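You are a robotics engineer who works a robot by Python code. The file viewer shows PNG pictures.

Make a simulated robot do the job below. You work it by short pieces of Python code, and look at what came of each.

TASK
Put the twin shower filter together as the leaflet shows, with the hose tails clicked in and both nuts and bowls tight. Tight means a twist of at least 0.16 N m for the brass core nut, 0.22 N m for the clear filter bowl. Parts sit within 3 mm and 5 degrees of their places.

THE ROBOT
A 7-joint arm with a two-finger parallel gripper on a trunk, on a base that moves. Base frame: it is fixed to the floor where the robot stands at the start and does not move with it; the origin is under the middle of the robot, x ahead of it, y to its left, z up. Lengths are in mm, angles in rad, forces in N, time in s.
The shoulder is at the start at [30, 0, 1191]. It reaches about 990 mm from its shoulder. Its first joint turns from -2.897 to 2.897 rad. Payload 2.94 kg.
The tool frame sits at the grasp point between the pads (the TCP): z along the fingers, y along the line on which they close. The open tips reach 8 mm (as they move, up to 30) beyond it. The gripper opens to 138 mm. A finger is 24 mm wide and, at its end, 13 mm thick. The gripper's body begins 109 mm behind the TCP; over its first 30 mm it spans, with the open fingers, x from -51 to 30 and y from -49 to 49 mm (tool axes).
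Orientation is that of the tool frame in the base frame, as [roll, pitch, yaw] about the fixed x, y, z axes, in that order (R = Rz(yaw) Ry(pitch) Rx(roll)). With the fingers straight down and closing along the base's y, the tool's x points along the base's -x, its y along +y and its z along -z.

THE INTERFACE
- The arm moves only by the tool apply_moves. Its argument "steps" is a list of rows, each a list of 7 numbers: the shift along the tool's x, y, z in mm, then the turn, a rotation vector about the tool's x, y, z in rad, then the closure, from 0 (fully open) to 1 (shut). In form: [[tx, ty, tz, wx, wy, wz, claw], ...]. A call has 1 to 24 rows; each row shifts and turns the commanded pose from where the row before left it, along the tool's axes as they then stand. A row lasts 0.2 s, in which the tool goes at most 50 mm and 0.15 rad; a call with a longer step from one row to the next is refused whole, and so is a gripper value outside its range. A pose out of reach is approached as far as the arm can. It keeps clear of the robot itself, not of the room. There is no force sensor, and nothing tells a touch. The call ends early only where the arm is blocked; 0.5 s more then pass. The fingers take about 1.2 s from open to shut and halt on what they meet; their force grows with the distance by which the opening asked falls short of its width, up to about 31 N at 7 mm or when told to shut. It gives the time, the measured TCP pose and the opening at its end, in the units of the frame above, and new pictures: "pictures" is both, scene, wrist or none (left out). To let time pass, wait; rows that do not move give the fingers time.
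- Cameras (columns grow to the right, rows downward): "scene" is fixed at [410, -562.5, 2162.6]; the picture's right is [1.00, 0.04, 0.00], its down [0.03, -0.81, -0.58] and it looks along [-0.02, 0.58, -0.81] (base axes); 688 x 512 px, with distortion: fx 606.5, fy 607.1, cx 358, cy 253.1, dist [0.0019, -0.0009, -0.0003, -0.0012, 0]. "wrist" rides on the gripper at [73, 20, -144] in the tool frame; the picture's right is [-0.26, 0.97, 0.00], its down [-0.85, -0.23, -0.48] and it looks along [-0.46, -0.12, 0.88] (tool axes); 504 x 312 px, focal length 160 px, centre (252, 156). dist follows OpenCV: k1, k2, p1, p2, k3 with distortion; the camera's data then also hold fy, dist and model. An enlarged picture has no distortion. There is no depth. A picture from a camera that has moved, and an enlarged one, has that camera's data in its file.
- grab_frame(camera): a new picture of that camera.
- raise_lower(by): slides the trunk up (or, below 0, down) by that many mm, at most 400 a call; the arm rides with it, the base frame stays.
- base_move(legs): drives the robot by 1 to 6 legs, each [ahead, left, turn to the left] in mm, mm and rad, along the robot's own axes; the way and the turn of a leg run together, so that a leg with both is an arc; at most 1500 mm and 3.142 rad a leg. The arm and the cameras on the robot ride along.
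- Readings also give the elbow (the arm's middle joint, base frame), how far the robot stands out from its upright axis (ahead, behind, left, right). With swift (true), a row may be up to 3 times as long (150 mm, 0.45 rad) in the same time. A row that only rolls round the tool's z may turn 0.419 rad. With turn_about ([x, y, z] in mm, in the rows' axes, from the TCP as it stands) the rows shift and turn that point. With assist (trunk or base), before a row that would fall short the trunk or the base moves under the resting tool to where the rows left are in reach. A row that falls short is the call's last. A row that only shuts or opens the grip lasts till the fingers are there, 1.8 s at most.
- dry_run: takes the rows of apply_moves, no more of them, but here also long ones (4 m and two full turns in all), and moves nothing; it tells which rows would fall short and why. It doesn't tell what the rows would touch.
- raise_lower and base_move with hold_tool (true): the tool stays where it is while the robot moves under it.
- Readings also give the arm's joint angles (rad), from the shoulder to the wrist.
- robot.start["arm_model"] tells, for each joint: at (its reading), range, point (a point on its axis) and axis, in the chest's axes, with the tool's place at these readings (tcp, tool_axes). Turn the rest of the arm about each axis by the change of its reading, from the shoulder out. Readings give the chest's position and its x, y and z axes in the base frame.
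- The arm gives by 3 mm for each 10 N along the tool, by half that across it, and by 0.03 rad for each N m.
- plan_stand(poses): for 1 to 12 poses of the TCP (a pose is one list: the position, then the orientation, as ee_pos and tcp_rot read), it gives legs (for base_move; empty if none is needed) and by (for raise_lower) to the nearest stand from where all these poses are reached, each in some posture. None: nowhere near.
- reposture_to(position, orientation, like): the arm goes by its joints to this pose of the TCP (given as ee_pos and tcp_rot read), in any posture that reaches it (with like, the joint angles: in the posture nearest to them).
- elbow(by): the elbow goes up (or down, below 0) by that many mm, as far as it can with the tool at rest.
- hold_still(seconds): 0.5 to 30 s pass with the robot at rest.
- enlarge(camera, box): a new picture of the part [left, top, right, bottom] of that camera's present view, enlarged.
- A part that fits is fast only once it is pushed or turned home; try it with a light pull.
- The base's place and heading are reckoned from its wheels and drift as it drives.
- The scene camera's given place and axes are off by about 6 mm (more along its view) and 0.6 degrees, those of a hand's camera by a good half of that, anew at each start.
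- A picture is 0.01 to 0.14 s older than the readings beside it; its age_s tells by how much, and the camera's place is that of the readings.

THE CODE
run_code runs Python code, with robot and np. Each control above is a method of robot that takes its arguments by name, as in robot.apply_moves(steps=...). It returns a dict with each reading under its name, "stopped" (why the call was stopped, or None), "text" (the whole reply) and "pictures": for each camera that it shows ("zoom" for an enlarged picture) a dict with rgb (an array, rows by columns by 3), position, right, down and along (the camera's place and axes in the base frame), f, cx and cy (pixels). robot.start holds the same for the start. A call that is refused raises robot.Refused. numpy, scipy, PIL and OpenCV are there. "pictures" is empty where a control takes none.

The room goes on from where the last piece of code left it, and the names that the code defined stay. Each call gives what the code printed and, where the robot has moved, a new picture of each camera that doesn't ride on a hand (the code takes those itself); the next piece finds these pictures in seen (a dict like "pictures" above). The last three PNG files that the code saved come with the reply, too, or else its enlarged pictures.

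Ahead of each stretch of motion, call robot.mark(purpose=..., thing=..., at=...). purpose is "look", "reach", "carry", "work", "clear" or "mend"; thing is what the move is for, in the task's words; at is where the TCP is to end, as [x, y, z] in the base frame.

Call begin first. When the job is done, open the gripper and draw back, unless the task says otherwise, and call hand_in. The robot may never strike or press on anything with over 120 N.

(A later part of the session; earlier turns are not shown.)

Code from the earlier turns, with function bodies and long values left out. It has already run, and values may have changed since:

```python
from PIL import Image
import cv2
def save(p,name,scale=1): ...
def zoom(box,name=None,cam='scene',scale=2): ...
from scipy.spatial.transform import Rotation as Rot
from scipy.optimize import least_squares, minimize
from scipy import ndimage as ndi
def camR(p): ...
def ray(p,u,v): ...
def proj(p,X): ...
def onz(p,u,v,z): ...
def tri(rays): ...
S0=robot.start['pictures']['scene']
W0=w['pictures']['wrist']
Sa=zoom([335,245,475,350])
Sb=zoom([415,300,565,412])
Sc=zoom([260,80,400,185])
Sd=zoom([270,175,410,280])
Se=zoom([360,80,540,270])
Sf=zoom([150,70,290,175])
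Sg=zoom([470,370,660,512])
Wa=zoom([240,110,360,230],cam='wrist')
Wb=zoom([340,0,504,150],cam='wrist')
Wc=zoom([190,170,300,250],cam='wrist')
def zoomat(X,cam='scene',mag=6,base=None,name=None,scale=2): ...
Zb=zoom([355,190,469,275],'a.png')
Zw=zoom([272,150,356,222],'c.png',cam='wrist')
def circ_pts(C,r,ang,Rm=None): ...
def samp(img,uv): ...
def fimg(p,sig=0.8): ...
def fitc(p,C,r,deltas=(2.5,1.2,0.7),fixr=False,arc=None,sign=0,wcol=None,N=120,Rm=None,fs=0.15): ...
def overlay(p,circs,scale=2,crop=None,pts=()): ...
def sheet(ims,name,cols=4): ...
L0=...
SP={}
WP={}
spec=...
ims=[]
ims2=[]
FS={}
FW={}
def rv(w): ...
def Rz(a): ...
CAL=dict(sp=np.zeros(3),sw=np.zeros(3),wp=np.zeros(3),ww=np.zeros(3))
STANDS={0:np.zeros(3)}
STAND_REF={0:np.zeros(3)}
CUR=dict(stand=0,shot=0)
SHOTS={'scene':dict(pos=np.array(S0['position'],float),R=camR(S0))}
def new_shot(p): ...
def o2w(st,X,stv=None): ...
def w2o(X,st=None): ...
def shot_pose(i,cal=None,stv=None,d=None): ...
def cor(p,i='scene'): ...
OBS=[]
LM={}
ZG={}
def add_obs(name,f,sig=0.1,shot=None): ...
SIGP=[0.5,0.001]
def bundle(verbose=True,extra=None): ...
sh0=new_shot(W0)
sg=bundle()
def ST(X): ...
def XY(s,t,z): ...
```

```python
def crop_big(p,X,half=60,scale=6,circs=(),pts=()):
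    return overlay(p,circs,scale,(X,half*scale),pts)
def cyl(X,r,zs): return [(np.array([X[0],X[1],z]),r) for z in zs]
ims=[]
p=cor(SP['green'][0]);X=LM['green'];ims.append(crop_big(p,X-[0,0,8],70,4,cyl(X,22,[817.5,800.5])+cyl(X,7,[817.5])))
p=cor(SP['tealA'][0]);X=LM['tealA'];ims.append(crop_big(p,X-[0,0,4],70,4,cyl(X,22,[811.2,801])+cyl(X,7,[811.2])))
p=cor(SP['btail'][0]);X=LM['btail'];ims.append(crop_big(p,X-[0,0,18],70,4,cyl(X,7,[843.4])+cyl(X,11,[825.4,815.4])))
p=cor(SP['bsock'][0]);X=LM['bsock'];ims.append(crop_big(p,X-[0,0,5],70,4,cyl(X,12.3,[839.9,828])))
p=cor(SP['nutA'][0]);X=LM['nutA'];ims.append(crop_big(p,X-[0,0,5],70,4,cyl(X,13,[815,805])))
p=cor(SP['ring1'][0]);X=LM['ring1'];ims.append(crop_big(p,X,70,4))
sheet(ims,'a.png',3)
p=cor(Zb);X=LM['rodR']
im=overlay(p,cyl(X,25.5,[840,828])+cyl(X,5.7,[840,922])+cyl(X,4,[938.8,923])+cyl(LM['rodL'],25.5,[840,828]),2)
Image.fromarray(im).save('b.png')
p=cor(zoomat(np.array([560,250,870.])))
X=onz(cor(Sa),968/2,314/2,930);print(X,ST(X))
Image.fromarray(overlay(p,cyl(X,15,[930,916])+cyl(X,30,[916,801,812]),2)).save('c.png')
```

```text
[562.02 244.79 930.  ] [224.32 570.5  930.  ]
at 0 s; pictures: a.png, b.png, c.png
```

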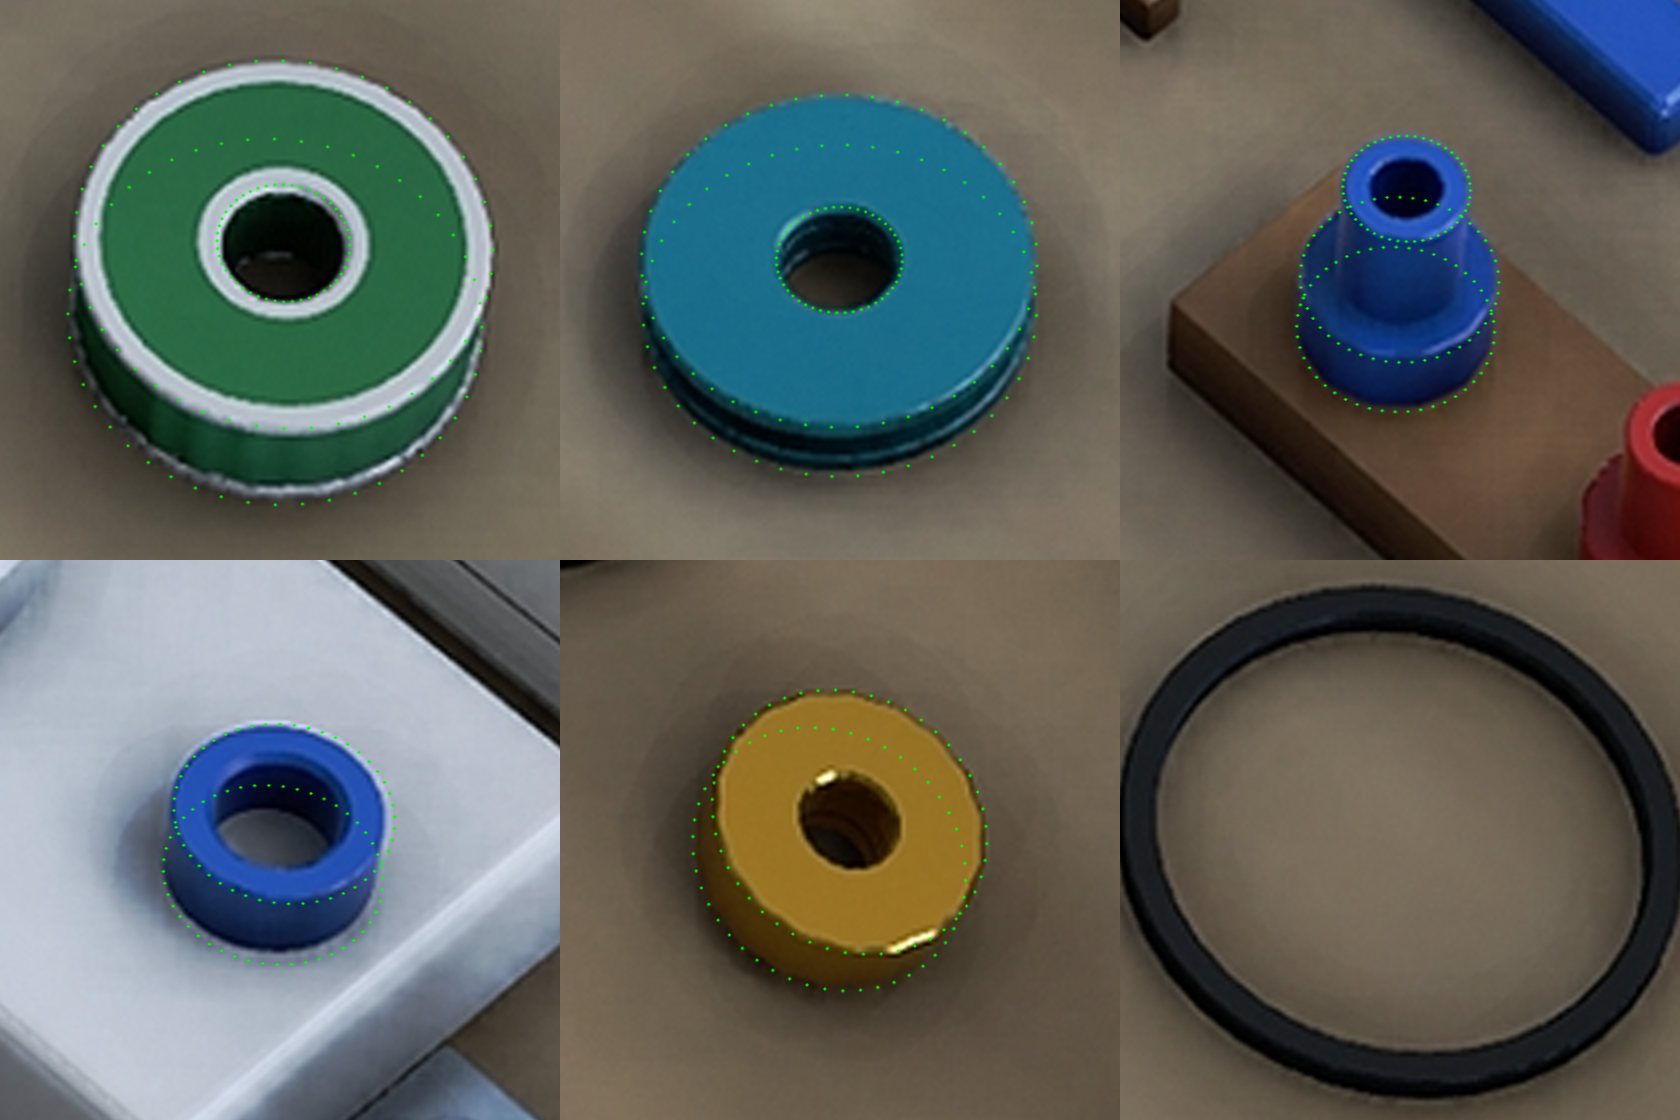

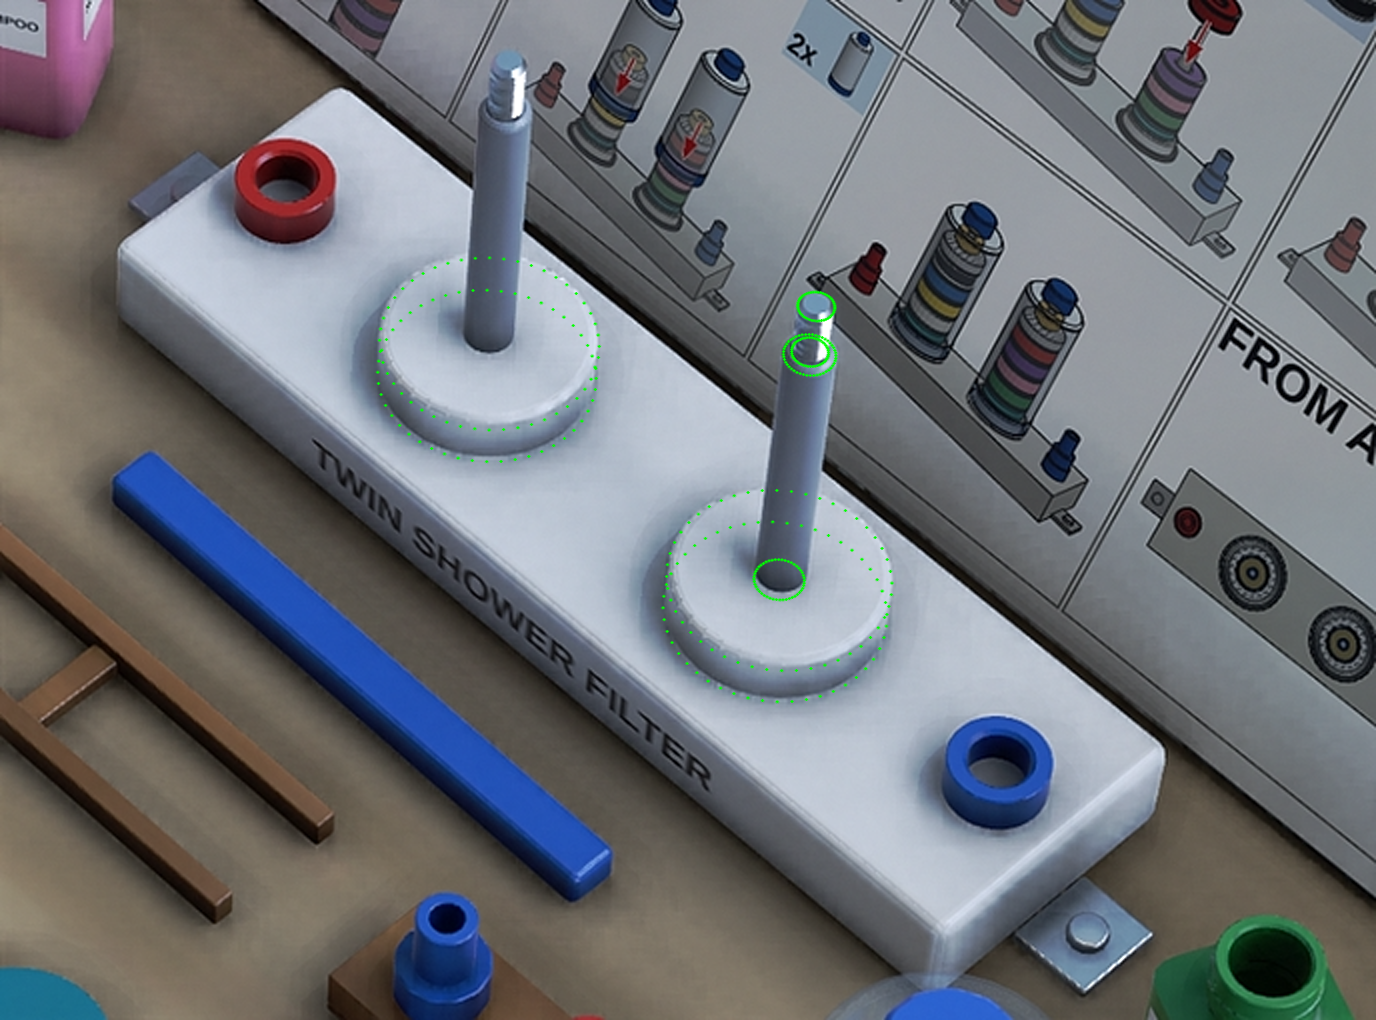

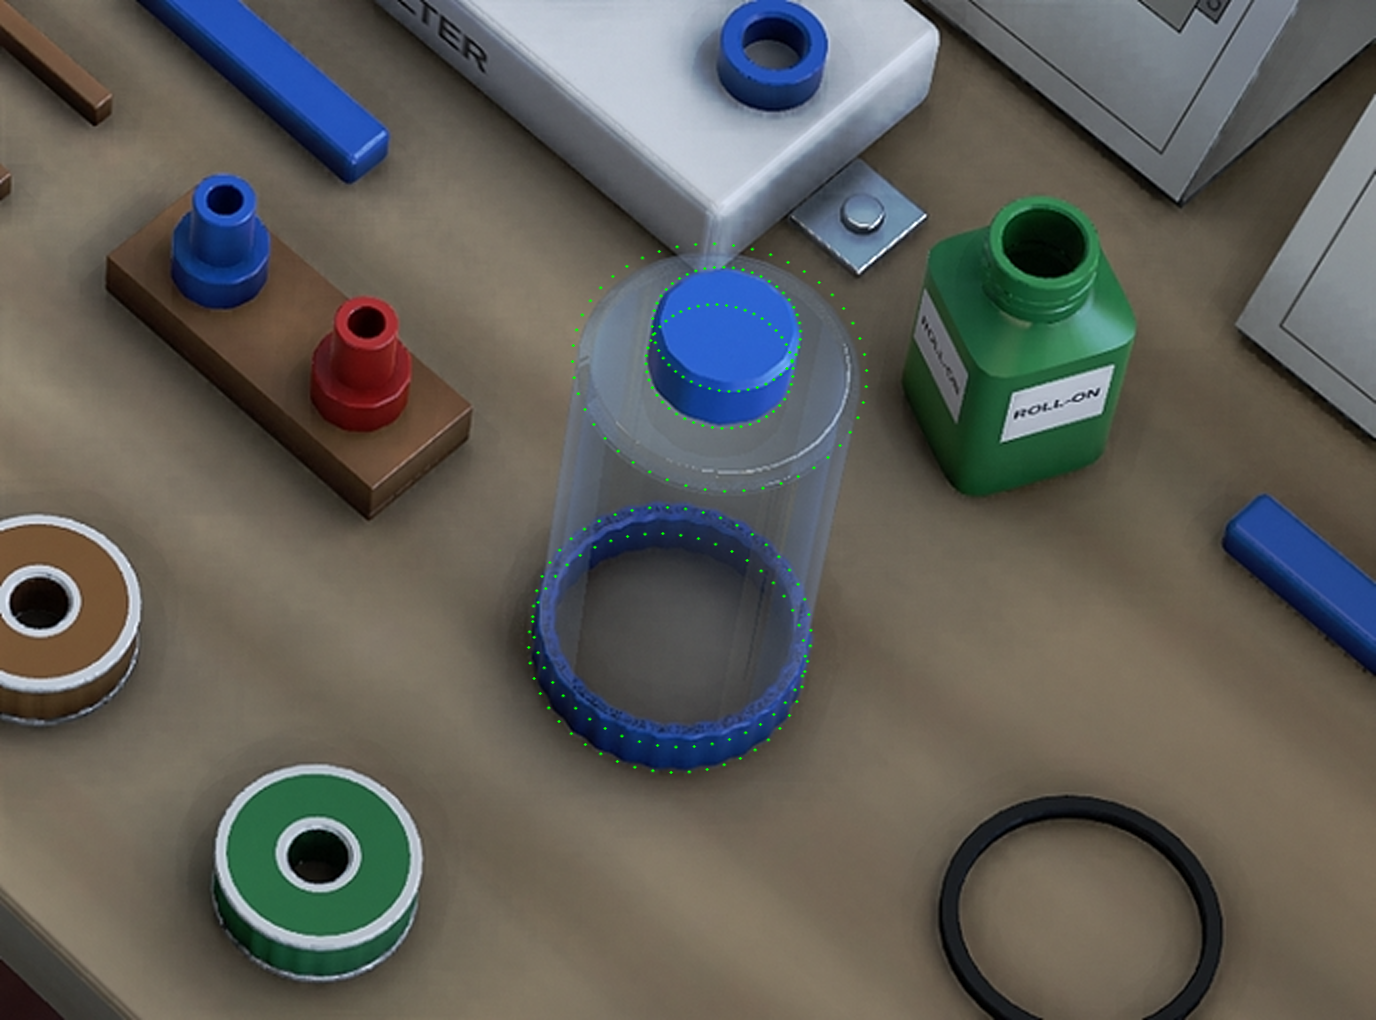

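```python
ZB=801.5
def P(p,u,v,z,i='scene'): return ST(onz(cor(p,i),u/2,v/2,z))
print('edge',P(Sa,0,412,ZB),P(Sa,645,1020,ZB),P(Sf,140,560,ZB),P(Sf,620,990,ZB),P(Sg,0,320,ZB),P(Sg,735,1020,ZB))
print('leaf bottom',P(Se,236,548,ZB),P(Se,808,1000,ZB))
sL=P(Se,236,548,ZB)[0];sR=P(Se,808,1000,ZB)[0]
for z in range(1000,1101,20): print(z,P(Se,452,52,z),P(Se,1110,497,z))
print('wall',P(Sc,975,205,ZB),P(Sc,1270,425,ZB))
print('bottle leaflet corner',P(Sc,408,436,ZB),'foot',P(Sc,815,185,ZB))
print('white',P(Sc,750,340,817.5),'blue',P(Sc,1012,413,817.5),'strB',P(Sc,1172,593,809.5),'strA',P(Sg,422,476,809.5))
print('purple',P(Sf,518,600,817.5),'nutB',P(Sf,366,540,815),'ynut2',P(Sf,565,743,812.4),'tealB',P(Sf,786,783,811.2),'red',P(Sd,661,371,817.5))
print('bowlB',P(Sc,781,351,930))
def T2(a,b): 
    X,e=tri([ray(cor(a[0]),a[1]/2,a[2]/2),ray(cor(b[0],sh0),b[1]/2,b[2]/2)]); return ST(X),np.round(e,1)
print('facemist',T2((Sc,890,101),(Wb,941,459)),'cream',T2((Sc,911,792),(Wb,475,566)))
print('rollon',T2((Sa,1226,243),(Wc,762,386)),'handwash',T2((Sd,262,370),(Wb,174,484)))
print('housing holes',T2((Sc,332,589),(Wb,613,318)),T2((Sf,942,953),(Wb,428,138)),T2((Sd,78,226),(Wb,239,382)))
print('housing corners',P(Sf,878,953,880),P(Sc,338,546,880),P(Sc,705,865,880),P(Sd,68,283,880))
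print('shampoo',P(Sc,946,937,875),P(Sd,850,235,ZB))
print('tray',P(Sc,255,380,820),P(Sc,440,520,820),P(Sf,978,690,820))
print('ext leaflet corner',P(zoom([440,240,580,345]),380,385,ZB))
```

```text
edge [ 18.23 424.48 801.5 ] [266.54 423.83 801.5 ] [-808.84  423.89  801.5 ] [-540.94  428.82  801.5 ] [491.   423.77 801.5 ] [778.71 421.32 801.5 ]
leaf bottom [-194.93  740.35  801.5 ] [223.26 742.95 801.5 ]
1000 [-247.36  947.82 1000.  ] [ 197.18  948.41 1000.  ]
1020 [-231.31  929.72 1020.  ] [ 205.59  930.3  1020.  ]
1040 [-215.27  911.62 1040.  ] [ 214.01  912.19 1040.  ]
1060 [-199.22  893.53 1060.  ] [ 222.42  894.08 1060.  ]
1080 [-183.17  875.43 1080.  ] [ 230.83  875.98 1080.  ]
1100 [-167.13  857.33 1100.  ] [ 239.25  857.87 1100.  ]
wall [-471.95  972.45  801.5 ] [-325.1   970.09  801.5 ]
bottle leaflet corner [-516.97  756.49  801.5 ] foot [-517.11  939.06  801.5 ]
white [-460.51  859.31  817.5 ] blue [-375.32  899.2   817.5 ] strB [-284.98  885.56  809.5 ] strA [615.73 479.47 809.5 ]
purple [-691.19  497.68  817.5 ] nutB [-751.36  478.26  815.  ] ynut2 [-631.65  473.63  812.4 ] tealB [-569.9   515.52  811.2 ] red [-154.28  589.74  817.5 ]
bowlB [-354.58  782.35  930.  ]
facemist (array([-458.96,  922.2 ,  883.04]), array([0.1, 0.1])) cream (array([-247.18,  736.55,  852.11]), array([0.1, 0.1]))
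rollon (array([233.21, 668.87, 870.45]), array([0.4, 0.4])) handwash (array([-182.32,  469.62,  893.6 ]), array([0.1, 0.1]))
housing holes (array([-396.12,  635.79,  897.82]), array([0.2, 0.2])) (array([-401.4 ,  467.94,  898.67]), array([0., 0.])) (array([-254.73,  462.7 ,  898.02]), array([0.3, 0.3]))
housing corners [-430.37  462.51  880.  ] [-424.75  659.67  880.  ] [-247.17  654.16  880.  ] [-253.53  455.84  880.  ]
shampoo [-180.94  689.98  875.  ] [-164.74  674.93  801.5 ]
tray [-555.7  724.8  820. ] [-463.35  727.26  820.  ] [-553.53  581.14  820.  ]
ext leaflet corner [262.08 722.36 801.5 ]
at 0 s; pictures: 070_zoom.png
```

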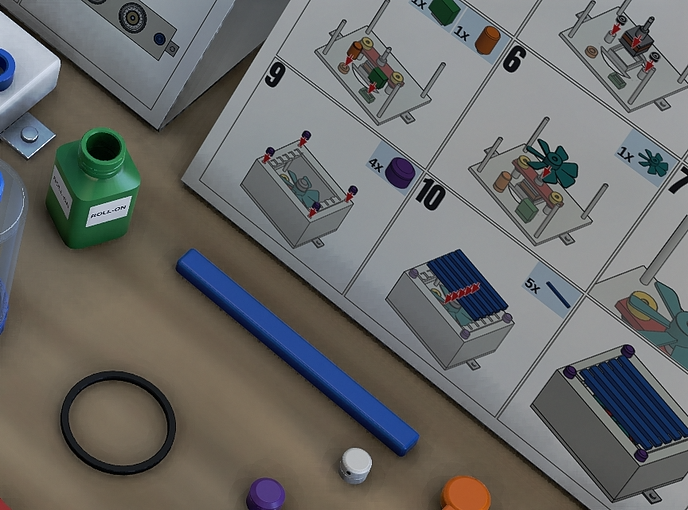

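```python
Zh=zoom([160,95,300,200],'a.png')
Zl=zoom([225,0,385,130],'b.png')
Wh=zoom([90,60,450,312],'c.png',cam='wrist')
def Rtool(phi_deg,tilt_deg=0): return Rz(np.radians(phi_deg))@rv([0,-np.radians(tilt_deg),0])@np.diag([-1.,1,-1])
def pose6(X,R): return [float(v) for v in X]+[float(v) for v in Rot.from_matrix(R).as_euler('xyz')]
print(robot.plan_stand(poses=[pose6(XY(-375,899,830),Rtool(45))])['text'])
print(robot.plan_stand(poses=[pose6(XY(-375,899,830),Rtool(45)),pose6(XY(616,479,830),Rtool(45)),pose6(XY(-751,478,830),Rtool(45))])['text'])
```

```text
legs: [[75.0, 450.0, 0.0], [0.0, 0.0, 0.262]]
by: -300.0
legs: None
by: None
at 0 s; pictures: scene, a.png, b.png, c.png
```

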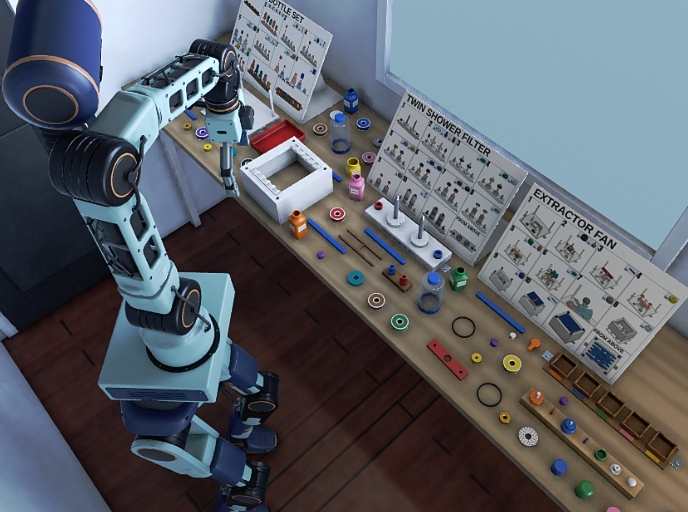

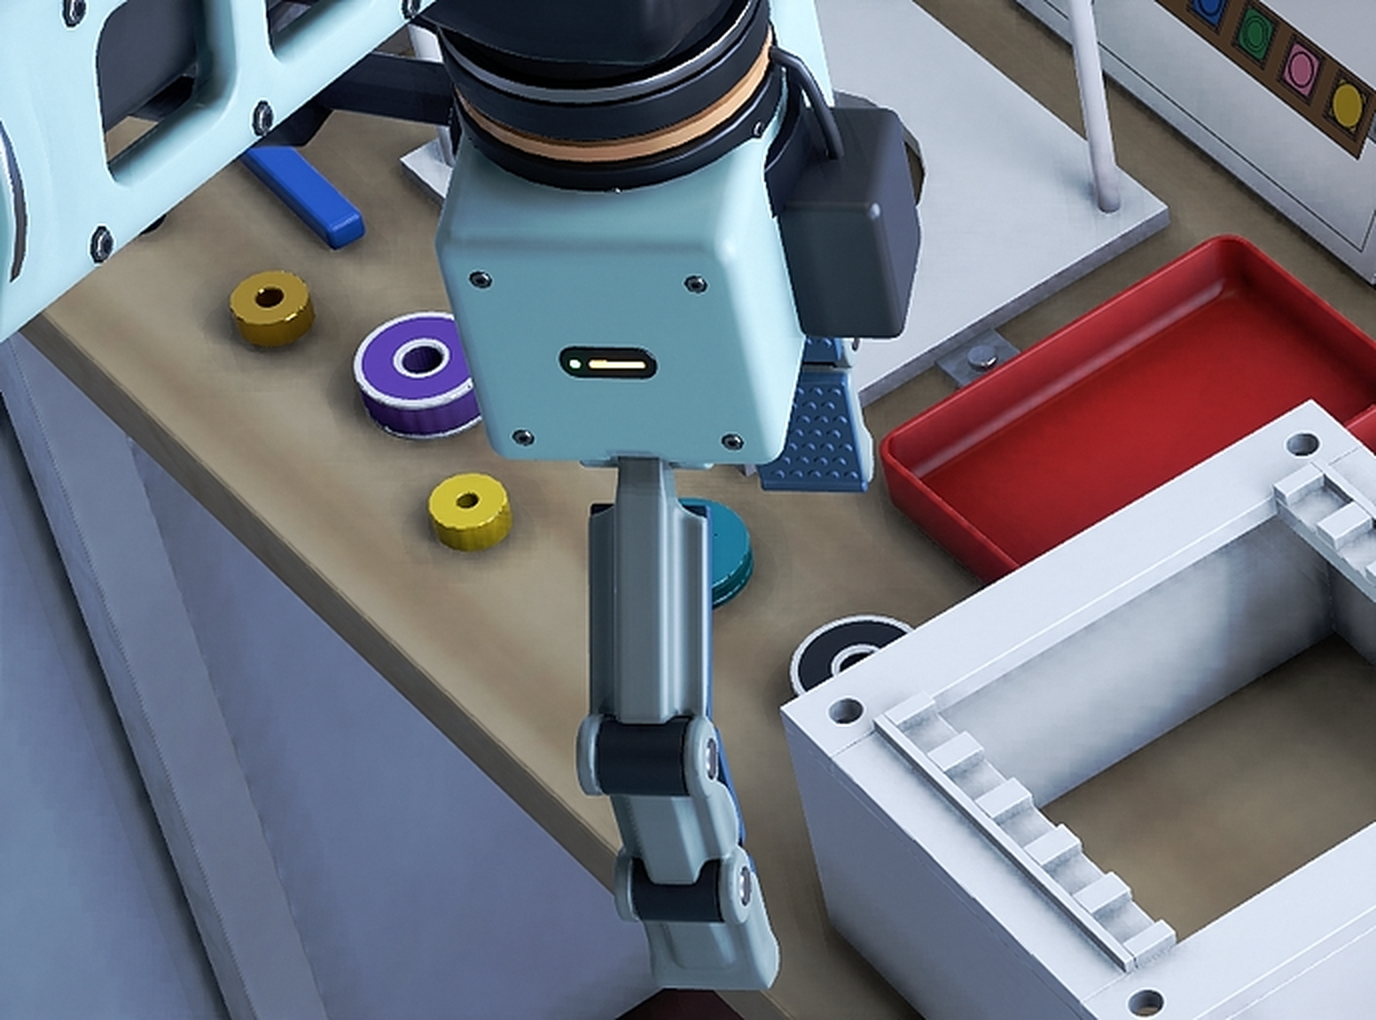

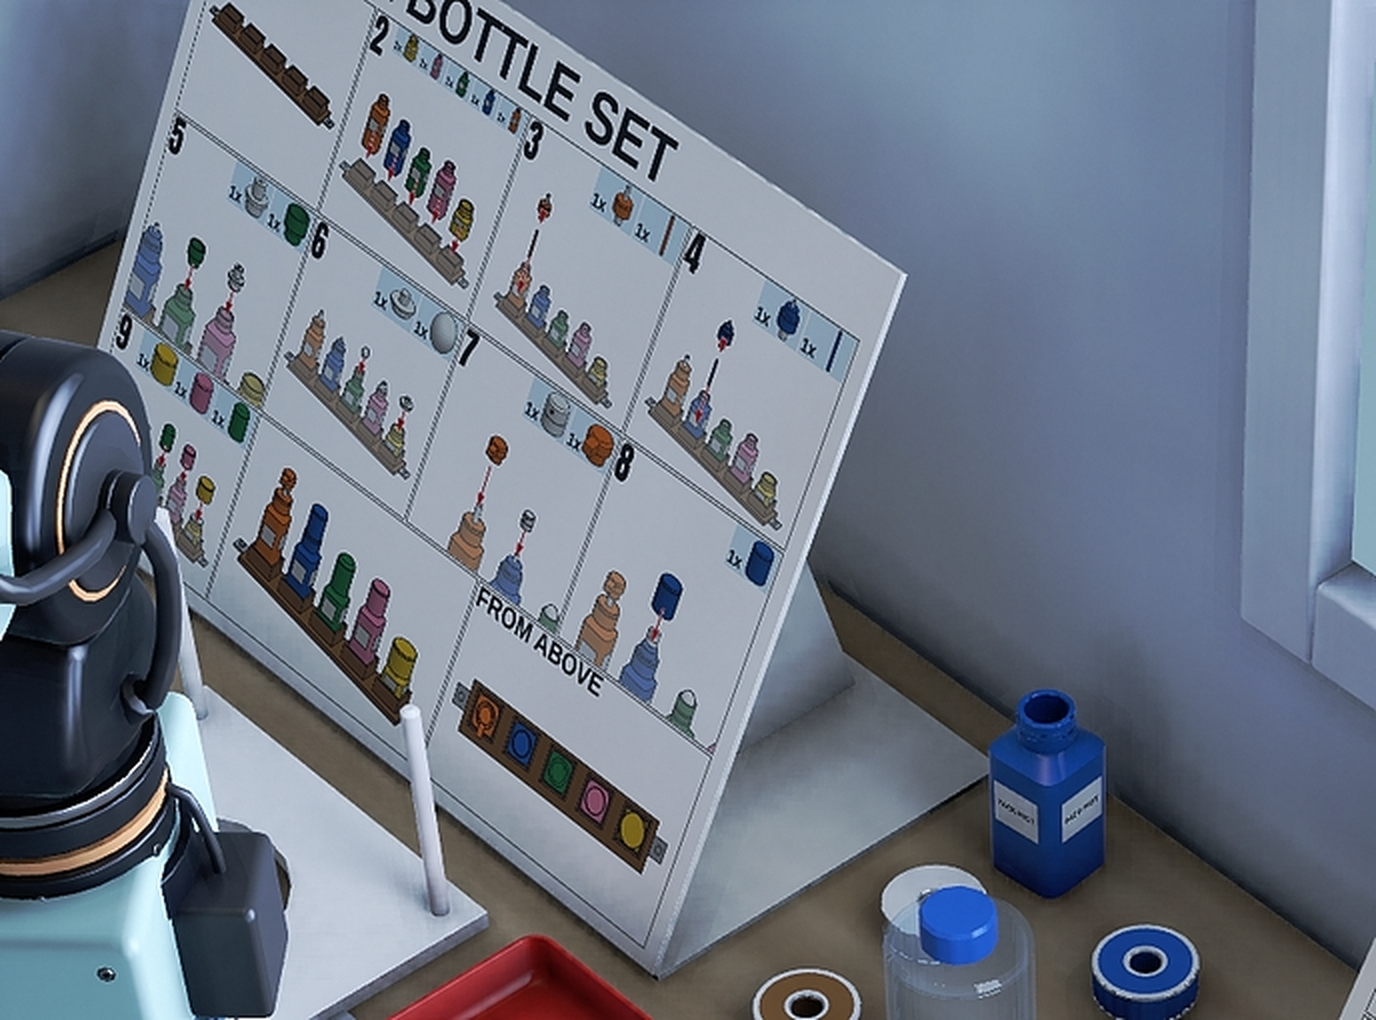

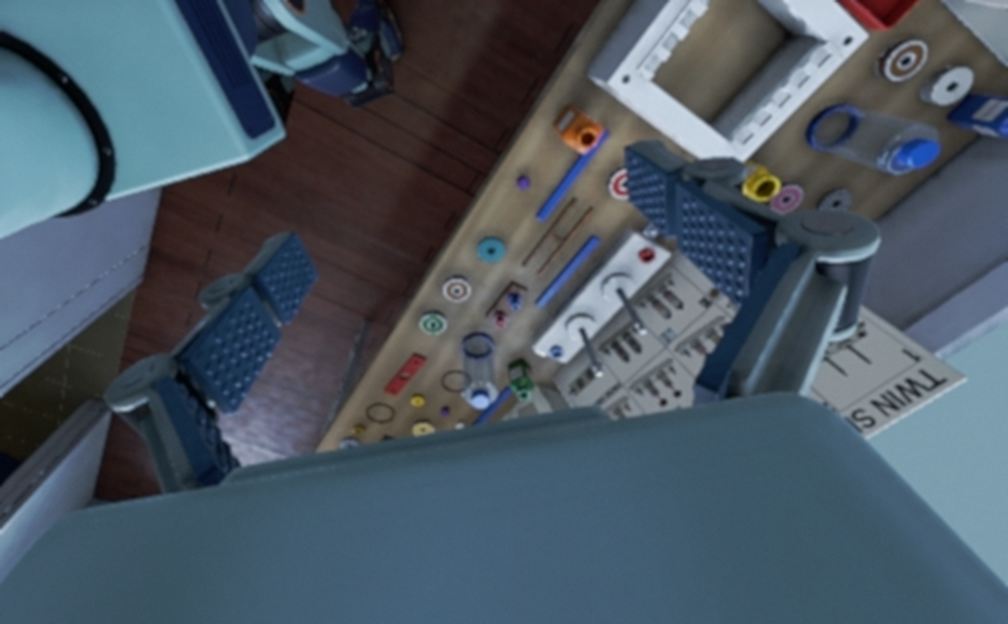

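```python
def fl(X): return [round(float(v),1) for v in X]
robot.mark(purpose='reach',thing='O-ring',at=fl(LM['ring1']+[0,0,25]))
th=np.pi/4; D=XY(-90,60,0); v=Rz(-th/2)@D/(np.sin(th/2)/(th/2))
r=robot.base_move(legs=[[float(v[0]),float(v[1]),float(th)],[68.,0.,0.]])
print(r['text']); LAST=r
print(ST(np.array(list(r['robot x, y, heading'][:2])+[0])))
w1=robot.grab_frame(camera='wrist')['pictures']['wrist']; save(w1,'w.png',2)
```

```text
time_s: 4.3
ee_pos: [-127.9, 471.4, 1208.9]
tcp_rot: [3.141, -0.001, -2.342]
opening: 138.0
joint angles: [-1.63, -0.098, -0.304, 1.969, -0.031, 1.265, 1.337]
elbow: [56.1, 181.8, 1551.6]
trunk travel left (down, up): [-412.0, 42.0]
robot x, y, heading: [25.6, 151.9, 0.798]
stands out: [283.0, 283.0, 426.0, 283.0]
chest position: [27.0, 153.2, 1192.2]
chest axes: [[0.697, 0.717, -0.0004], [-0.717, 0.697, 0.0], [0.0002, 0.0003, 1.0]]
[-89.31 125.51   0.  ]
at 4 s; pictures: scene, w.png
```

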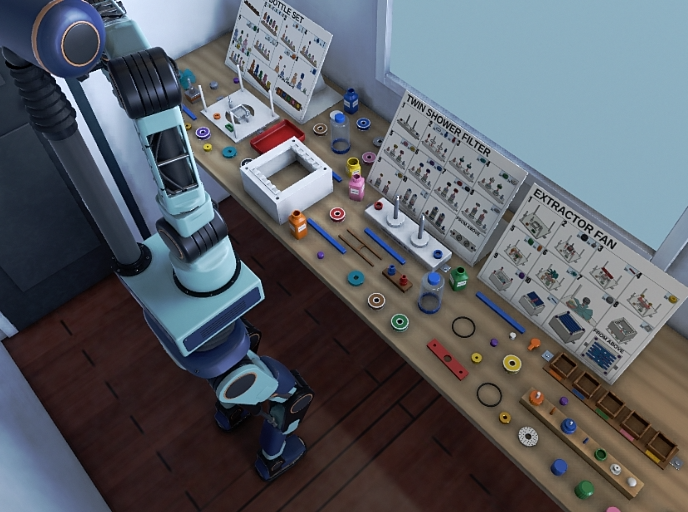

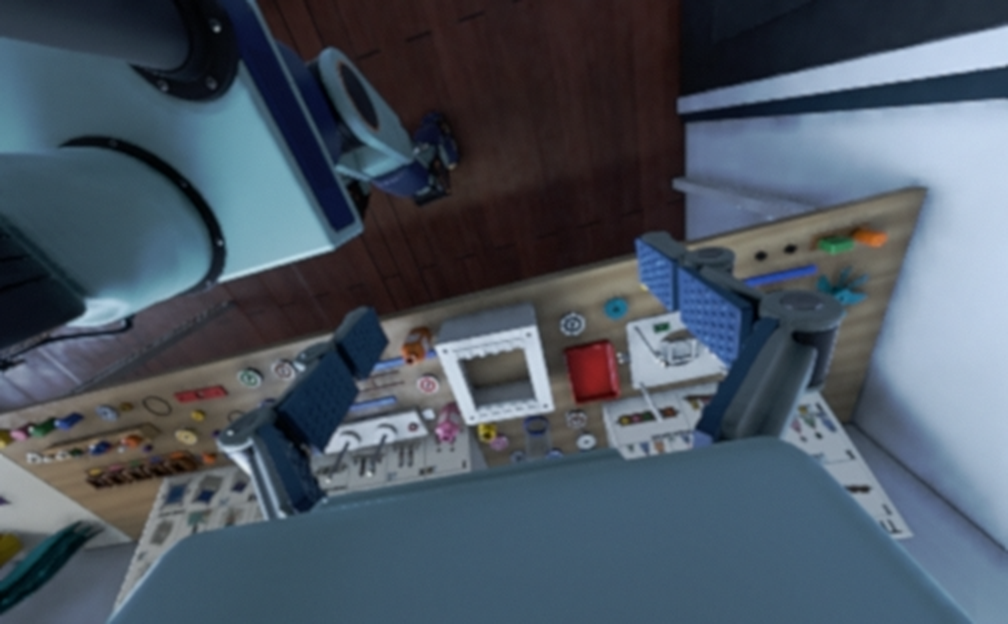

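```python
def coarse(p,C,r,rng=6,step=0.75,sign=0,wcol=None,arc=None,**kw):
    img=fimg(p,1.5); ang=np.linspace(0,2*np.pi,48,endpoint=False)
    if arc is not None: ang=np.concatenate([np.radians(np.linspace(a,b,max(6,int(48*(b-a)/360)))) for a,b in arc])
    g=np.arange(-rng,rng+1e-6,step); G=np.stack(np.meshgrid(g,g,[0.],indexing='ij'),-1).reshape(-1,3)
    U=np.stack([np.cos(ang),np.sin(ang),0*ang],-1); e=max(.6,step*.8)
    a=samp(img,proj(p,C+G[:,None]+U*(r+e)))-samp(img,proj(p,C+G[:,None]+U*(r-e)))
    s=a@np.asarray(wcol,float) if wcol is not None else (sign*a.sum(-1) if sign else np.linalg.norm(a,axis=-1))
    s=(np.sign(s)*np.sqrt(np.abs(s))).mean(1)
    return C+G[s.argmax()]
RD=19.4
SPEC={'tealA':(21.8,dict()),'tealB':(21.8,dict()),
'brownA':(RD,dict(sign=1)),'green':(RD,dict(sign=1)),'yellow':(RD,dict(wcol=[0,0,1])),'pink':(RD,dict(wcol=[0,1,0])),'brownB':(RD,dict(sign=1)),'black':(RD,dict(sign=1)),
'purple':(RD,dict(sign=1)),'red':(RD,dict(sign=1)),'blue':(RD,dict(sign=1)),'white':(22,dict(sign=-1)),
'btail':(3.8,dict(sign=1,deltas=(1.5,1,.7))),'rtail':(3.8,dict(sign=1,deltas=(1.5,1,.7))),
'bsock':(7.3,dict(sign=1,deltas=(1.8,1,.7))),'rsock':(7.3,dict(wcol=[1,-.5,-.5],deltas=(1.8,1,.7))),
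'ynut':(3.3,dict(sign=1,deltas=(1.5,1,.7))),'ynut2':(3.3,dict(sign=1,deltas=(1.5,1,.7))),'nutA':(4.5,dict(sign=1,deltas=(1.8,1,.7))),'nutB':(4.5,dict(sign=1,deltas=(1.8,1,.7))),
'ring1':(25.3,dict(sign=-1)),'ring2':(25.3,dict(sign=-1)),'strA':(21.8,dict(sign=-1)),'strB':(21.8,dict(sign=-1))}
GUESS={'white':XY(-460.5,859.3,817.5),'blue':XY(-375.3,899.2,817.5),'strB':XY(-285,885.6,809.5),'strA':XY(615.7,479.5,809.5),'purple':XY(-691.2,497.7,817.5),'nutB':XY(-751.4,478.3,815),'ynut2':XY(-631.7,473.6,812.4),'tealB':XY(-569.9,515.5,811.2),'red':XY(-154.3,589.7,817.5)}
for k in ['purple','red','blue','white']: ZG[k]='disc'
ZG.update(tealA='teal',tealB='teal',nutA='nut',nutB='nut',ynut='yn',ynut2='yn',strA='str',strB='str')
def szoom(X,mag=6):
    b=cor(S0); u,v=proj(b,X); hw,hh=344/mag,256/mag
    u=np.clip(u,hw,688-hw); v=np.clip(v,hh,512-hh)
    return cor(zoom([u-hw,v-hh,u+hw,v+hh]))
def wshot():
    g=robot.grab_frame(camera='wrist')['pictures']['wrist']; i=new_shot(g); CUR['w']=g; CUR['wi']=i; return i
def wzoom(X,r=25,magmax=6):
    b=cor(CUR['w'],CUR['wi']); uv=proj(b,circ_pts(X,r,np.linspace(0,6.28,16))); u,v=(uv.max(0)+uv.min(0))/2; ex=(uv.max(0)-uv.min(0))/2
    mag=float(np.clip(min(252/ex[0],156/ex[1]),1.2,magmax)); hw,hh=252/mag,156/mag
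    u=np.clip(u,hw,504-hw); v=np.clip(v,hh,312-hh)
    return cor(zoom([u-hw,v-hh,u+hw,v+hh],cam='wrist'),CUR['wi'])
def tile(f,size=220,rr=None,extra=()):
    p=f['p']; uv=proj(p,circ_pts(f['C'],rr or max(f['r']*1.35,13),np.linspace(0,6.28,16))); ex=(uv.max(0)-uv.min(0)).max()
    sc=size/ex; return overlay(p,[f]+list(extra),sc,(f['C'],size//2))
def label(im,t):
    im=np.ascontiguousarray(im); cv2.putText(im,t,(3,14),cv2.FONT_HERSHEY_SIMPLEX,.45,(255,255,0),1,cv2.LINE_AA); return im
def observe(names,cam='wrist',rng=4,qmin=.45,add=True,name='a.png',cols=6,size=220):
    ims=[];out={}
    for k in names:
        X=LM[k] if k in LM else GUESS[k]; r,kw=SPEC[k]
        if cam=='wrist':
            b=cor(CUR['w'],CUR['wi']); u,v=proj(b,X)
            if not(5<u<499 and 5<v<307) or (X-b['position'])@b['along']<20: continue
            p=wzoom(X,r+rng+4)
        else: p=szoom(X)
        C=coarse(p,X,r,rng,**kw) if rng>1 else X
        f=fitc(p,C,r,**kw); out[k]=f; ok=f['q']>=qmin and abs(f['r']-r)<1.2
        dist=np.linalg.norm(X-p['position'])
        sig=(0.1 if cam=='scene' else 0.06+dist*2e-4)*(1 if f['q']>.8 else 2.5)
        if add and ok: add_obs(k,f,sig)
        print(' ',k,'d',ST(f['C']-X)[:2],'r %.2f q %.2f'%(f['r'],f['q']),'' if ok else 'REJ')
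        ims.append(label(tile(f,size),k+('' if ok else ' X')))
    if ims and name: sheet(ims,name,cols)
    return out
def drop(n,shot=None):
    shot=CUR['wi'] if shot is None else shot
    OBS[:]=[o for o in OBS if not(o['n']==n and o['shot']==shot)]
CUR['stand']=1; STANDS[1]=np.zeros(3); STAND_REF[1]=np.array([25.6,151.9,0])
observe(list(GUESS),'scene',rng=3,name='a.png',cols=5)
wshot()
o=observe(['black','tealB','red','brownB','white','pink','green','yellow','ring2','strA','rsock','brownA'],rng=10,name='b.png')
```

```text
white d [-0.03  0.37] r 21.86 q 0.62 
  blue d [ 0.23 -0.24] r 19.36 q 0.94 
  strB d [ 0.76 -0.17] r 21.93 q 0.48 
  strA d [0.15 0.16] r 21.45 q 0.97 
  purple d [ 0.09 -0.01] r 19.35 q 0.94 
  nutB d [-0.13 -0.02] r 4.61 q 0.83 
  ynut2 d [ 0.   -0.16] r 3.34 q 0.92 
  tealB d [ 0.39 -3.77] r 21.81 q 0.89 
  red d [ 0.48 -0.43] r 19.34 q 0.99 
  black d [-7.73 -5.57] r 19.01 q 0.90 
  tealB d [-8.08 -7.16] r 21.82 q 0.81 
  red d [-8.3  -0.12] r 18.87 q 0.86 
  brownB d [-12.07  -4.02] r 19.03 q 0.82 
  white d [-13.98  -3.79] r 22.03 q 0.56 
  pink d [-12.08  -1.22] r 19.01 q 0.74 
  green d [-7.34  5.59] r 18.93 q 0.68 
  yellow d [-8.2  -4.08] r 19.40 q 0.15 REJ
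  ring2 d [-9.44 10.05] r 23.52 q 0.41 REJ
  strA d [-6.98 10.37] r 20.26 q 0.30 REJ
  rsock d [-9.75  0.81] r 6.46 q 0.56 
  brownA d [-6.94  4.17] r 18.95 q 0.74
at 4 s; pictures: a.png, b.png
```

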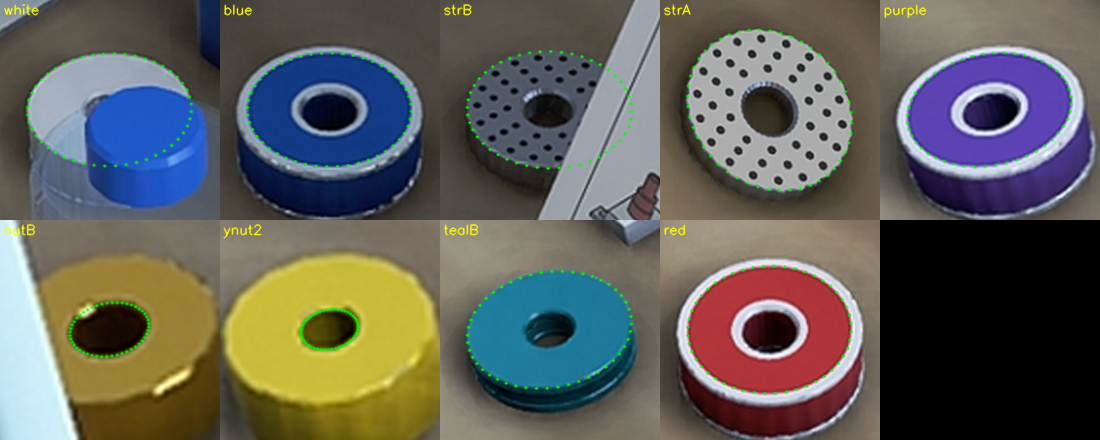

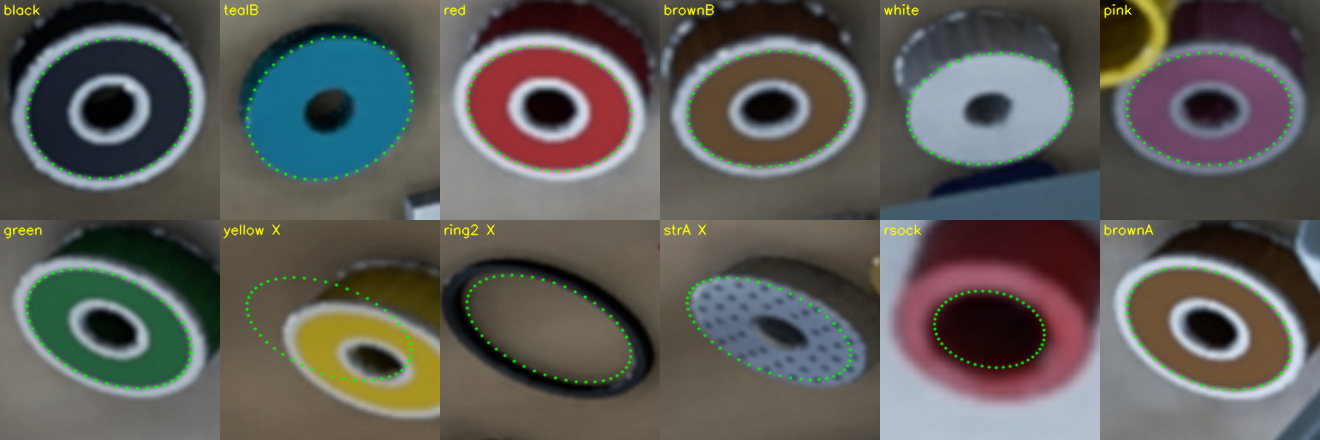

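```python
SIGP[:]=[0.8,0.001]
sg=bundle()
def rd_pose(r): return np.array(r['ee_pos'],float),Rot.from_euler('xyz',r['tcp_rot']).as_matrix()
p_,R_=rd_pose(LAST); CMD=dict(p=p_,R=R_,c=0.0)
HE=[]
def he_sample(r,g):
    p,R=rd_pose(r); HE.append(np.r_[R.T@(g['position']-p),Rot.from_matrix(R.T@camR(g)).as_rotvec()]); return HE[-1]
print(he_sample(robot.start,W0),HE[-1][3:]*1e3); print(he_sample(LAST,CUR['w']),HE[-1][3:]*1e3)
def Rw2o(R): return Rz(-STANDS[CUR['stand']][2])@R
def Ro2w(R): return Rz(STANDS[CUR['stand']][2])@R
def cmd_w(): return o2w(CUR['stand'],CMD['p']),Ro2w(CMD['R'])
def clo(opening): return float(np.clip(1-opening/138.,0,1))
def plan(wps,vmax=47.,acc=16.,wmax=.14):
    """wps: dicts p (odom), R, c, v (speed cap of the segment to it), b (blend radius at it). Returns rows and poses."""
    P=[CMD['p']]+[np.array(w['p'],float) for w in wps]; Rs=[CMD['R']]; Cs=[CMD['c']]
    for w in wps: Rs.append(w.get('R',Rs[-1])); Cs.append(w.get('c',Cs[-1]))
    n=len(wps); L=[np.linalg.norm(P[i+1]-P[i]) for i in range(n)]
    dR=[Rot.from_matrix(Rs[i].T@Rs[i+1]).as_rotvec() for i in range(n)]
    b=[0]+[min(wps[i].get('b',60),.5*L[i] if i>0 else .8*L[i],.5*L[i+1] if i+1<n-1 else .8*L[i+1]) for i in range(n-1)]+[0]
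    U=np.linspace(0,n,400*n+1); pos=[];rot=[];cl=[];vc=[]
    lin=lambda i,f:P[i]+(P[i+1]-P[i])*f
    for u in U:
        i=min(int(u),n-1); f=u-i; x=lin(i,f); d=f*L[i]; k=None
        if d<b[i]: k=i; tau=.5+.5*d/b[i]
        elif L[i]-d<b[i+1]: k=i+1; tau=.5-.5*(L[i]-d)/b[i+1]
        if k is not None:
            A=lin(k-1,1-b[k]/L[k-1]);B=lin(k,b[k]/L[k]); x=(1-tau)**2*A+2*tau*(1-tau)*P[k]+tau**2*B
        pos.append(x); g=.5*f+.5*(3*f*f-2*f**3); rot.append((i,g)); cl.append(Cs[i]+(Cs[i+1]-Cs[i])*f); vc.append(min(vmax,wps[i].get('v',vmax)))
    pos=np.array(pos); ds=np.linalg.norm(np.diff(pos,axis=0),axis=1)
    ii=np.array([r[0] for r in rot]); gg=np.array([r[1] for r in rot]); an=np.array([np.linalg.norm(d) for d in dR]); cum=np.r_[0,np.cumsum(an)]
    da=np.diff(cum[ii]+gg*an[ii]); dc=np.abs(np.diff(cl))
    de=np.maximum.reduce([ds,da*vmax/wmax,dc*vmax/.16])+1e-9
    v=np.minimum(vmax,np.array(vc)*np.r_[de,de[-1]]/np.maximum(np.r_[ds,ds[-1]],1e-9)); v[0]=v[-1]=min(3.,v[0],v[-1])
    for k in range(len(de)): v[k+1]=min(v[k+1],np.sqrt(v[k]**2+2*acc*de[k]))
    for k in range(len(de)-1,-1,-1): v[k]=min(v[k],np.sqrt(v[k+1]**2+2*acc*de[k]))
    T=np.r_[0,np.cumsum(2*de/(v[1:]+v[:-1]))]; N=max(1,int(np.ceil(T[-1]-1e-6)))
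    uu=np.interp(np.linspace(0,T[-1],N+1)[1:],T,U); poses=[]
    for u in uu:
        i=min(int(u),n-1); f=u-i; g=.5*f+.5*(3*f*f-2*f**3)
        poses.append((np.array([np.interp(u,U,pos[:,k]) for k in range(3)]),Rs[i]@rv(dR[i]*g),Cs[i]+(Cs[i+1]-Cs[i])*f))
    return poses
def to_rows(poses):
    p,R=CMD['p'],CMD['R']; rows=[]
    for q,Q,c in poses:
        rows.append([float(x) for x in np.r_[R.T@(q-p),Rot.from_matrix(R.T@Q).as_rotvec(),np.clip(c,0,1)]]); p,R=q,Q
    return rows
LOG=[]
def run_poses(poses,quiet=False,**kw):
    global LAST
    k=0
    while k<len(poses):
        ch=poses[k:k+24]; r=robot.apply_moves(steps=to_rows(ch),**kw); LAST=r; k+=24
        CMD.update(p=ch[-1][0],R=ch[-1][1],c=float(ch[-1][2]))
        p,R=rd_pose(r); e=p-CMD['p']; ew=Rot.from_matrix(R@CMD['R'].T).as_rotvec()
        LOG.append((r['time_s'],CMD['p'].copy(),CMD['R'].copy(),p,R,r['opening']))
        if r['stopped']: print('STOPPED',r['text']); return r
    if not quiet: print('t %.1f rows %d st'%(r['time_s'],len(poses)),ST(cmd_w()[0]),'meas-cmd',ST(e),ew*1e3,'open',r['opening'],'j',r['joint angles'],'trunk',r['trunk travel left (down, up)'][1])
    return r
def W(X,R=None,op=None,**kw):
    d=dict(p=w2o(X),**kw)
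    if R is not None: d['R']=Rw2o(R)
    if op is not None: d['c']=clo(op)
    return d
def dry(wps,**kw):
    poses=plan(wps,**kw); st=max(1,int(np.ceil(len(poses)/24))); sub=poses[::-1][::st][::-1]
    print(len(poses),'rows;',robot.dry_run(steps=to_rows(sub))['text'][:600]); return poses
def go(wps,**kw): return run_poses(plan(wps,**kw))
X=LM['ring1']; print(ST(X)); s,t,_=ST(X)
wps=[W(XY(-120,470,1150),Rtool(45),b=200),W(XY(s-10,t-15,1020),Rtool(45),op=72,b=50),W(XY(s,t,930),Rtool(45))]
ps=dry(wps)
print(np.array([np.r_[ST(o2w(1,p[0])),p[2]] for p in ps]))
```

```text
cost 5.9 nobs 52 scene [ 1.29 -1.88 -0.43] [-7.41 -1.41  3.77] wrist [-0.69 -0.48  0.27] [-3.01 -3.13 -0.62] +- [2.32 2.37 2.28] [1.39 1.79 2.61]
 stand 1 [-0.08  0.22] -17.18
 worst [('rodL', 1, 0.45), ('white', 2, 0.36), ('nutA', 1, 0.32), ('rsock', 1, 0.32), ('yellow', 1, 0.32), ('rodL', 'scene', 0.3)]
[  71.09   19.13 -143.99   -0.35   -0.46    1.79] [-345.1  -455.06 1793.06]
[  72.22   18.86 -144.22   -0.35   -0.45    1.79] [-348.27 -454.57 1791.74]
[329.95 583.77 803.56]
23 rows; every row is in reach
[[-413.65  254.77 1207.29    0.  ]
 [-393.48  269.55 1203.35    0.  ]
 [-361.56  292.95 1197.13    0.  ]
 [-325.37  319.48 1190.07    0.  ]
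 [-289.18  346.   1183.01    0.  ]
 [-252.71  372.07 1175.76    0.  ]
 [-215.24  396.47 1167.84    0.  ]
 [-176.78  419.03 1159.23    0.  ]
 [-137.42  439.68 1149.93    0.  ]
 [ -97.24  458.35 1139.96    0.02]
 [ -56.34  474.99 1129.35    0.07]
 [ -14.82  489.57 1118.12    0.11]
 [  27.2   502.09 1106.32    0.16]
 [  69.63  512.57 1093.97    0.21]
 [ 112.21  522.13 1081.39    0.25]
 [ 154.79  531.69 1068.8     0.3 ]
 [ 197.37  541.25 1056.22    0.35]
 [ 239.95  550.81 1043.64    0.39]
 [ 282.37  560.4  1030.59    0.44]
 [ 315.6   570.53 1002.6     0.48]
 [ 326.07  577.94  964.98    0.48]
 [ 328.82  582.07  940.17    0.48]
 [ 329.95  583.77  930.      0.48]]
at 4 s; pictures: scene
```

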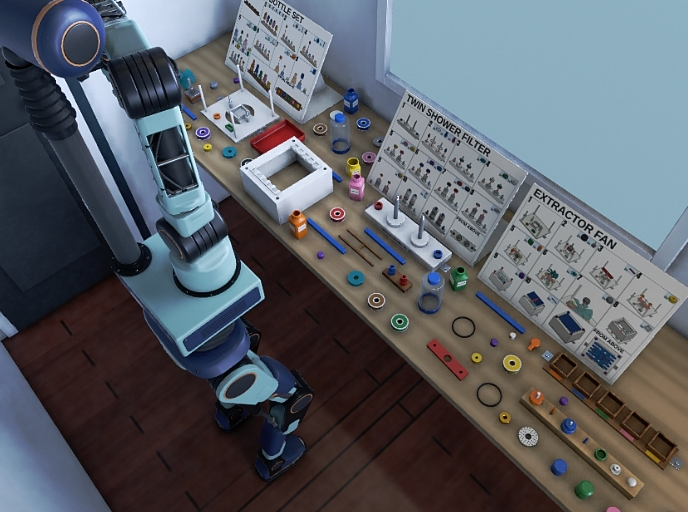

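```python
FO_R=zoom([300,100,384,152],cam='wrist');FO_L=zoom([140,140,224,192],cam='wrist')
robot.mark(purpose='reach',thing='O-ring',at=fl(w2o(LM['ring1']+[0,0,25])))
r=run_poses(ps)
wshot(); print(he_sample(LAST,CUR['w'])); save(CUR['w'],'w.png',2)
o=observe(['ring1','ring2','yellow','ynut','nutA','strA','green','brownA','tealA','btail','rtail','bsock','rsock','red'],rng=4,name='b.png',cols=7,size=190)
```

```text
t 9.4 rows 23 st [329.95 583.77 930.  ] meas-cmd [1.56 1.96 0.8 ] [ 0.33 -2.54  0.01] open 72.3 j [-1.838, -1.148, -2.159, 1.33, -0.972, 1.164, -0.234] trunk 42.0
[  70.82   18.53 -143.17   -0.35   -0.45    1.79]
  ring1 d [ 4.52 -1.04] r 25.57 q 0.99 
  ring2 d [ 4.09 -0.89] r 25.03 q 0.68 
  yellow d [ 4.18 -1.08] r 19.15 q 1.00 
  ynut d [ 4.63 -0.79] r 3.51 q 0.97 
  nutA d [ 3.73 -0.85] r 4.23 q 0.82 
  strA d [ 5.38 -1.65] r 21.45 q 0.84 
  btail d [ 4.56 -0.68] r 3.92 q 1.00 
  rtail d [ 4.64 -0.63] r 3.98 q 1.00 
  bsock d [ 4.48 -1.34] r 7.08 q 0.85
at 9 s; pictures: scene, w.png, b.png
```

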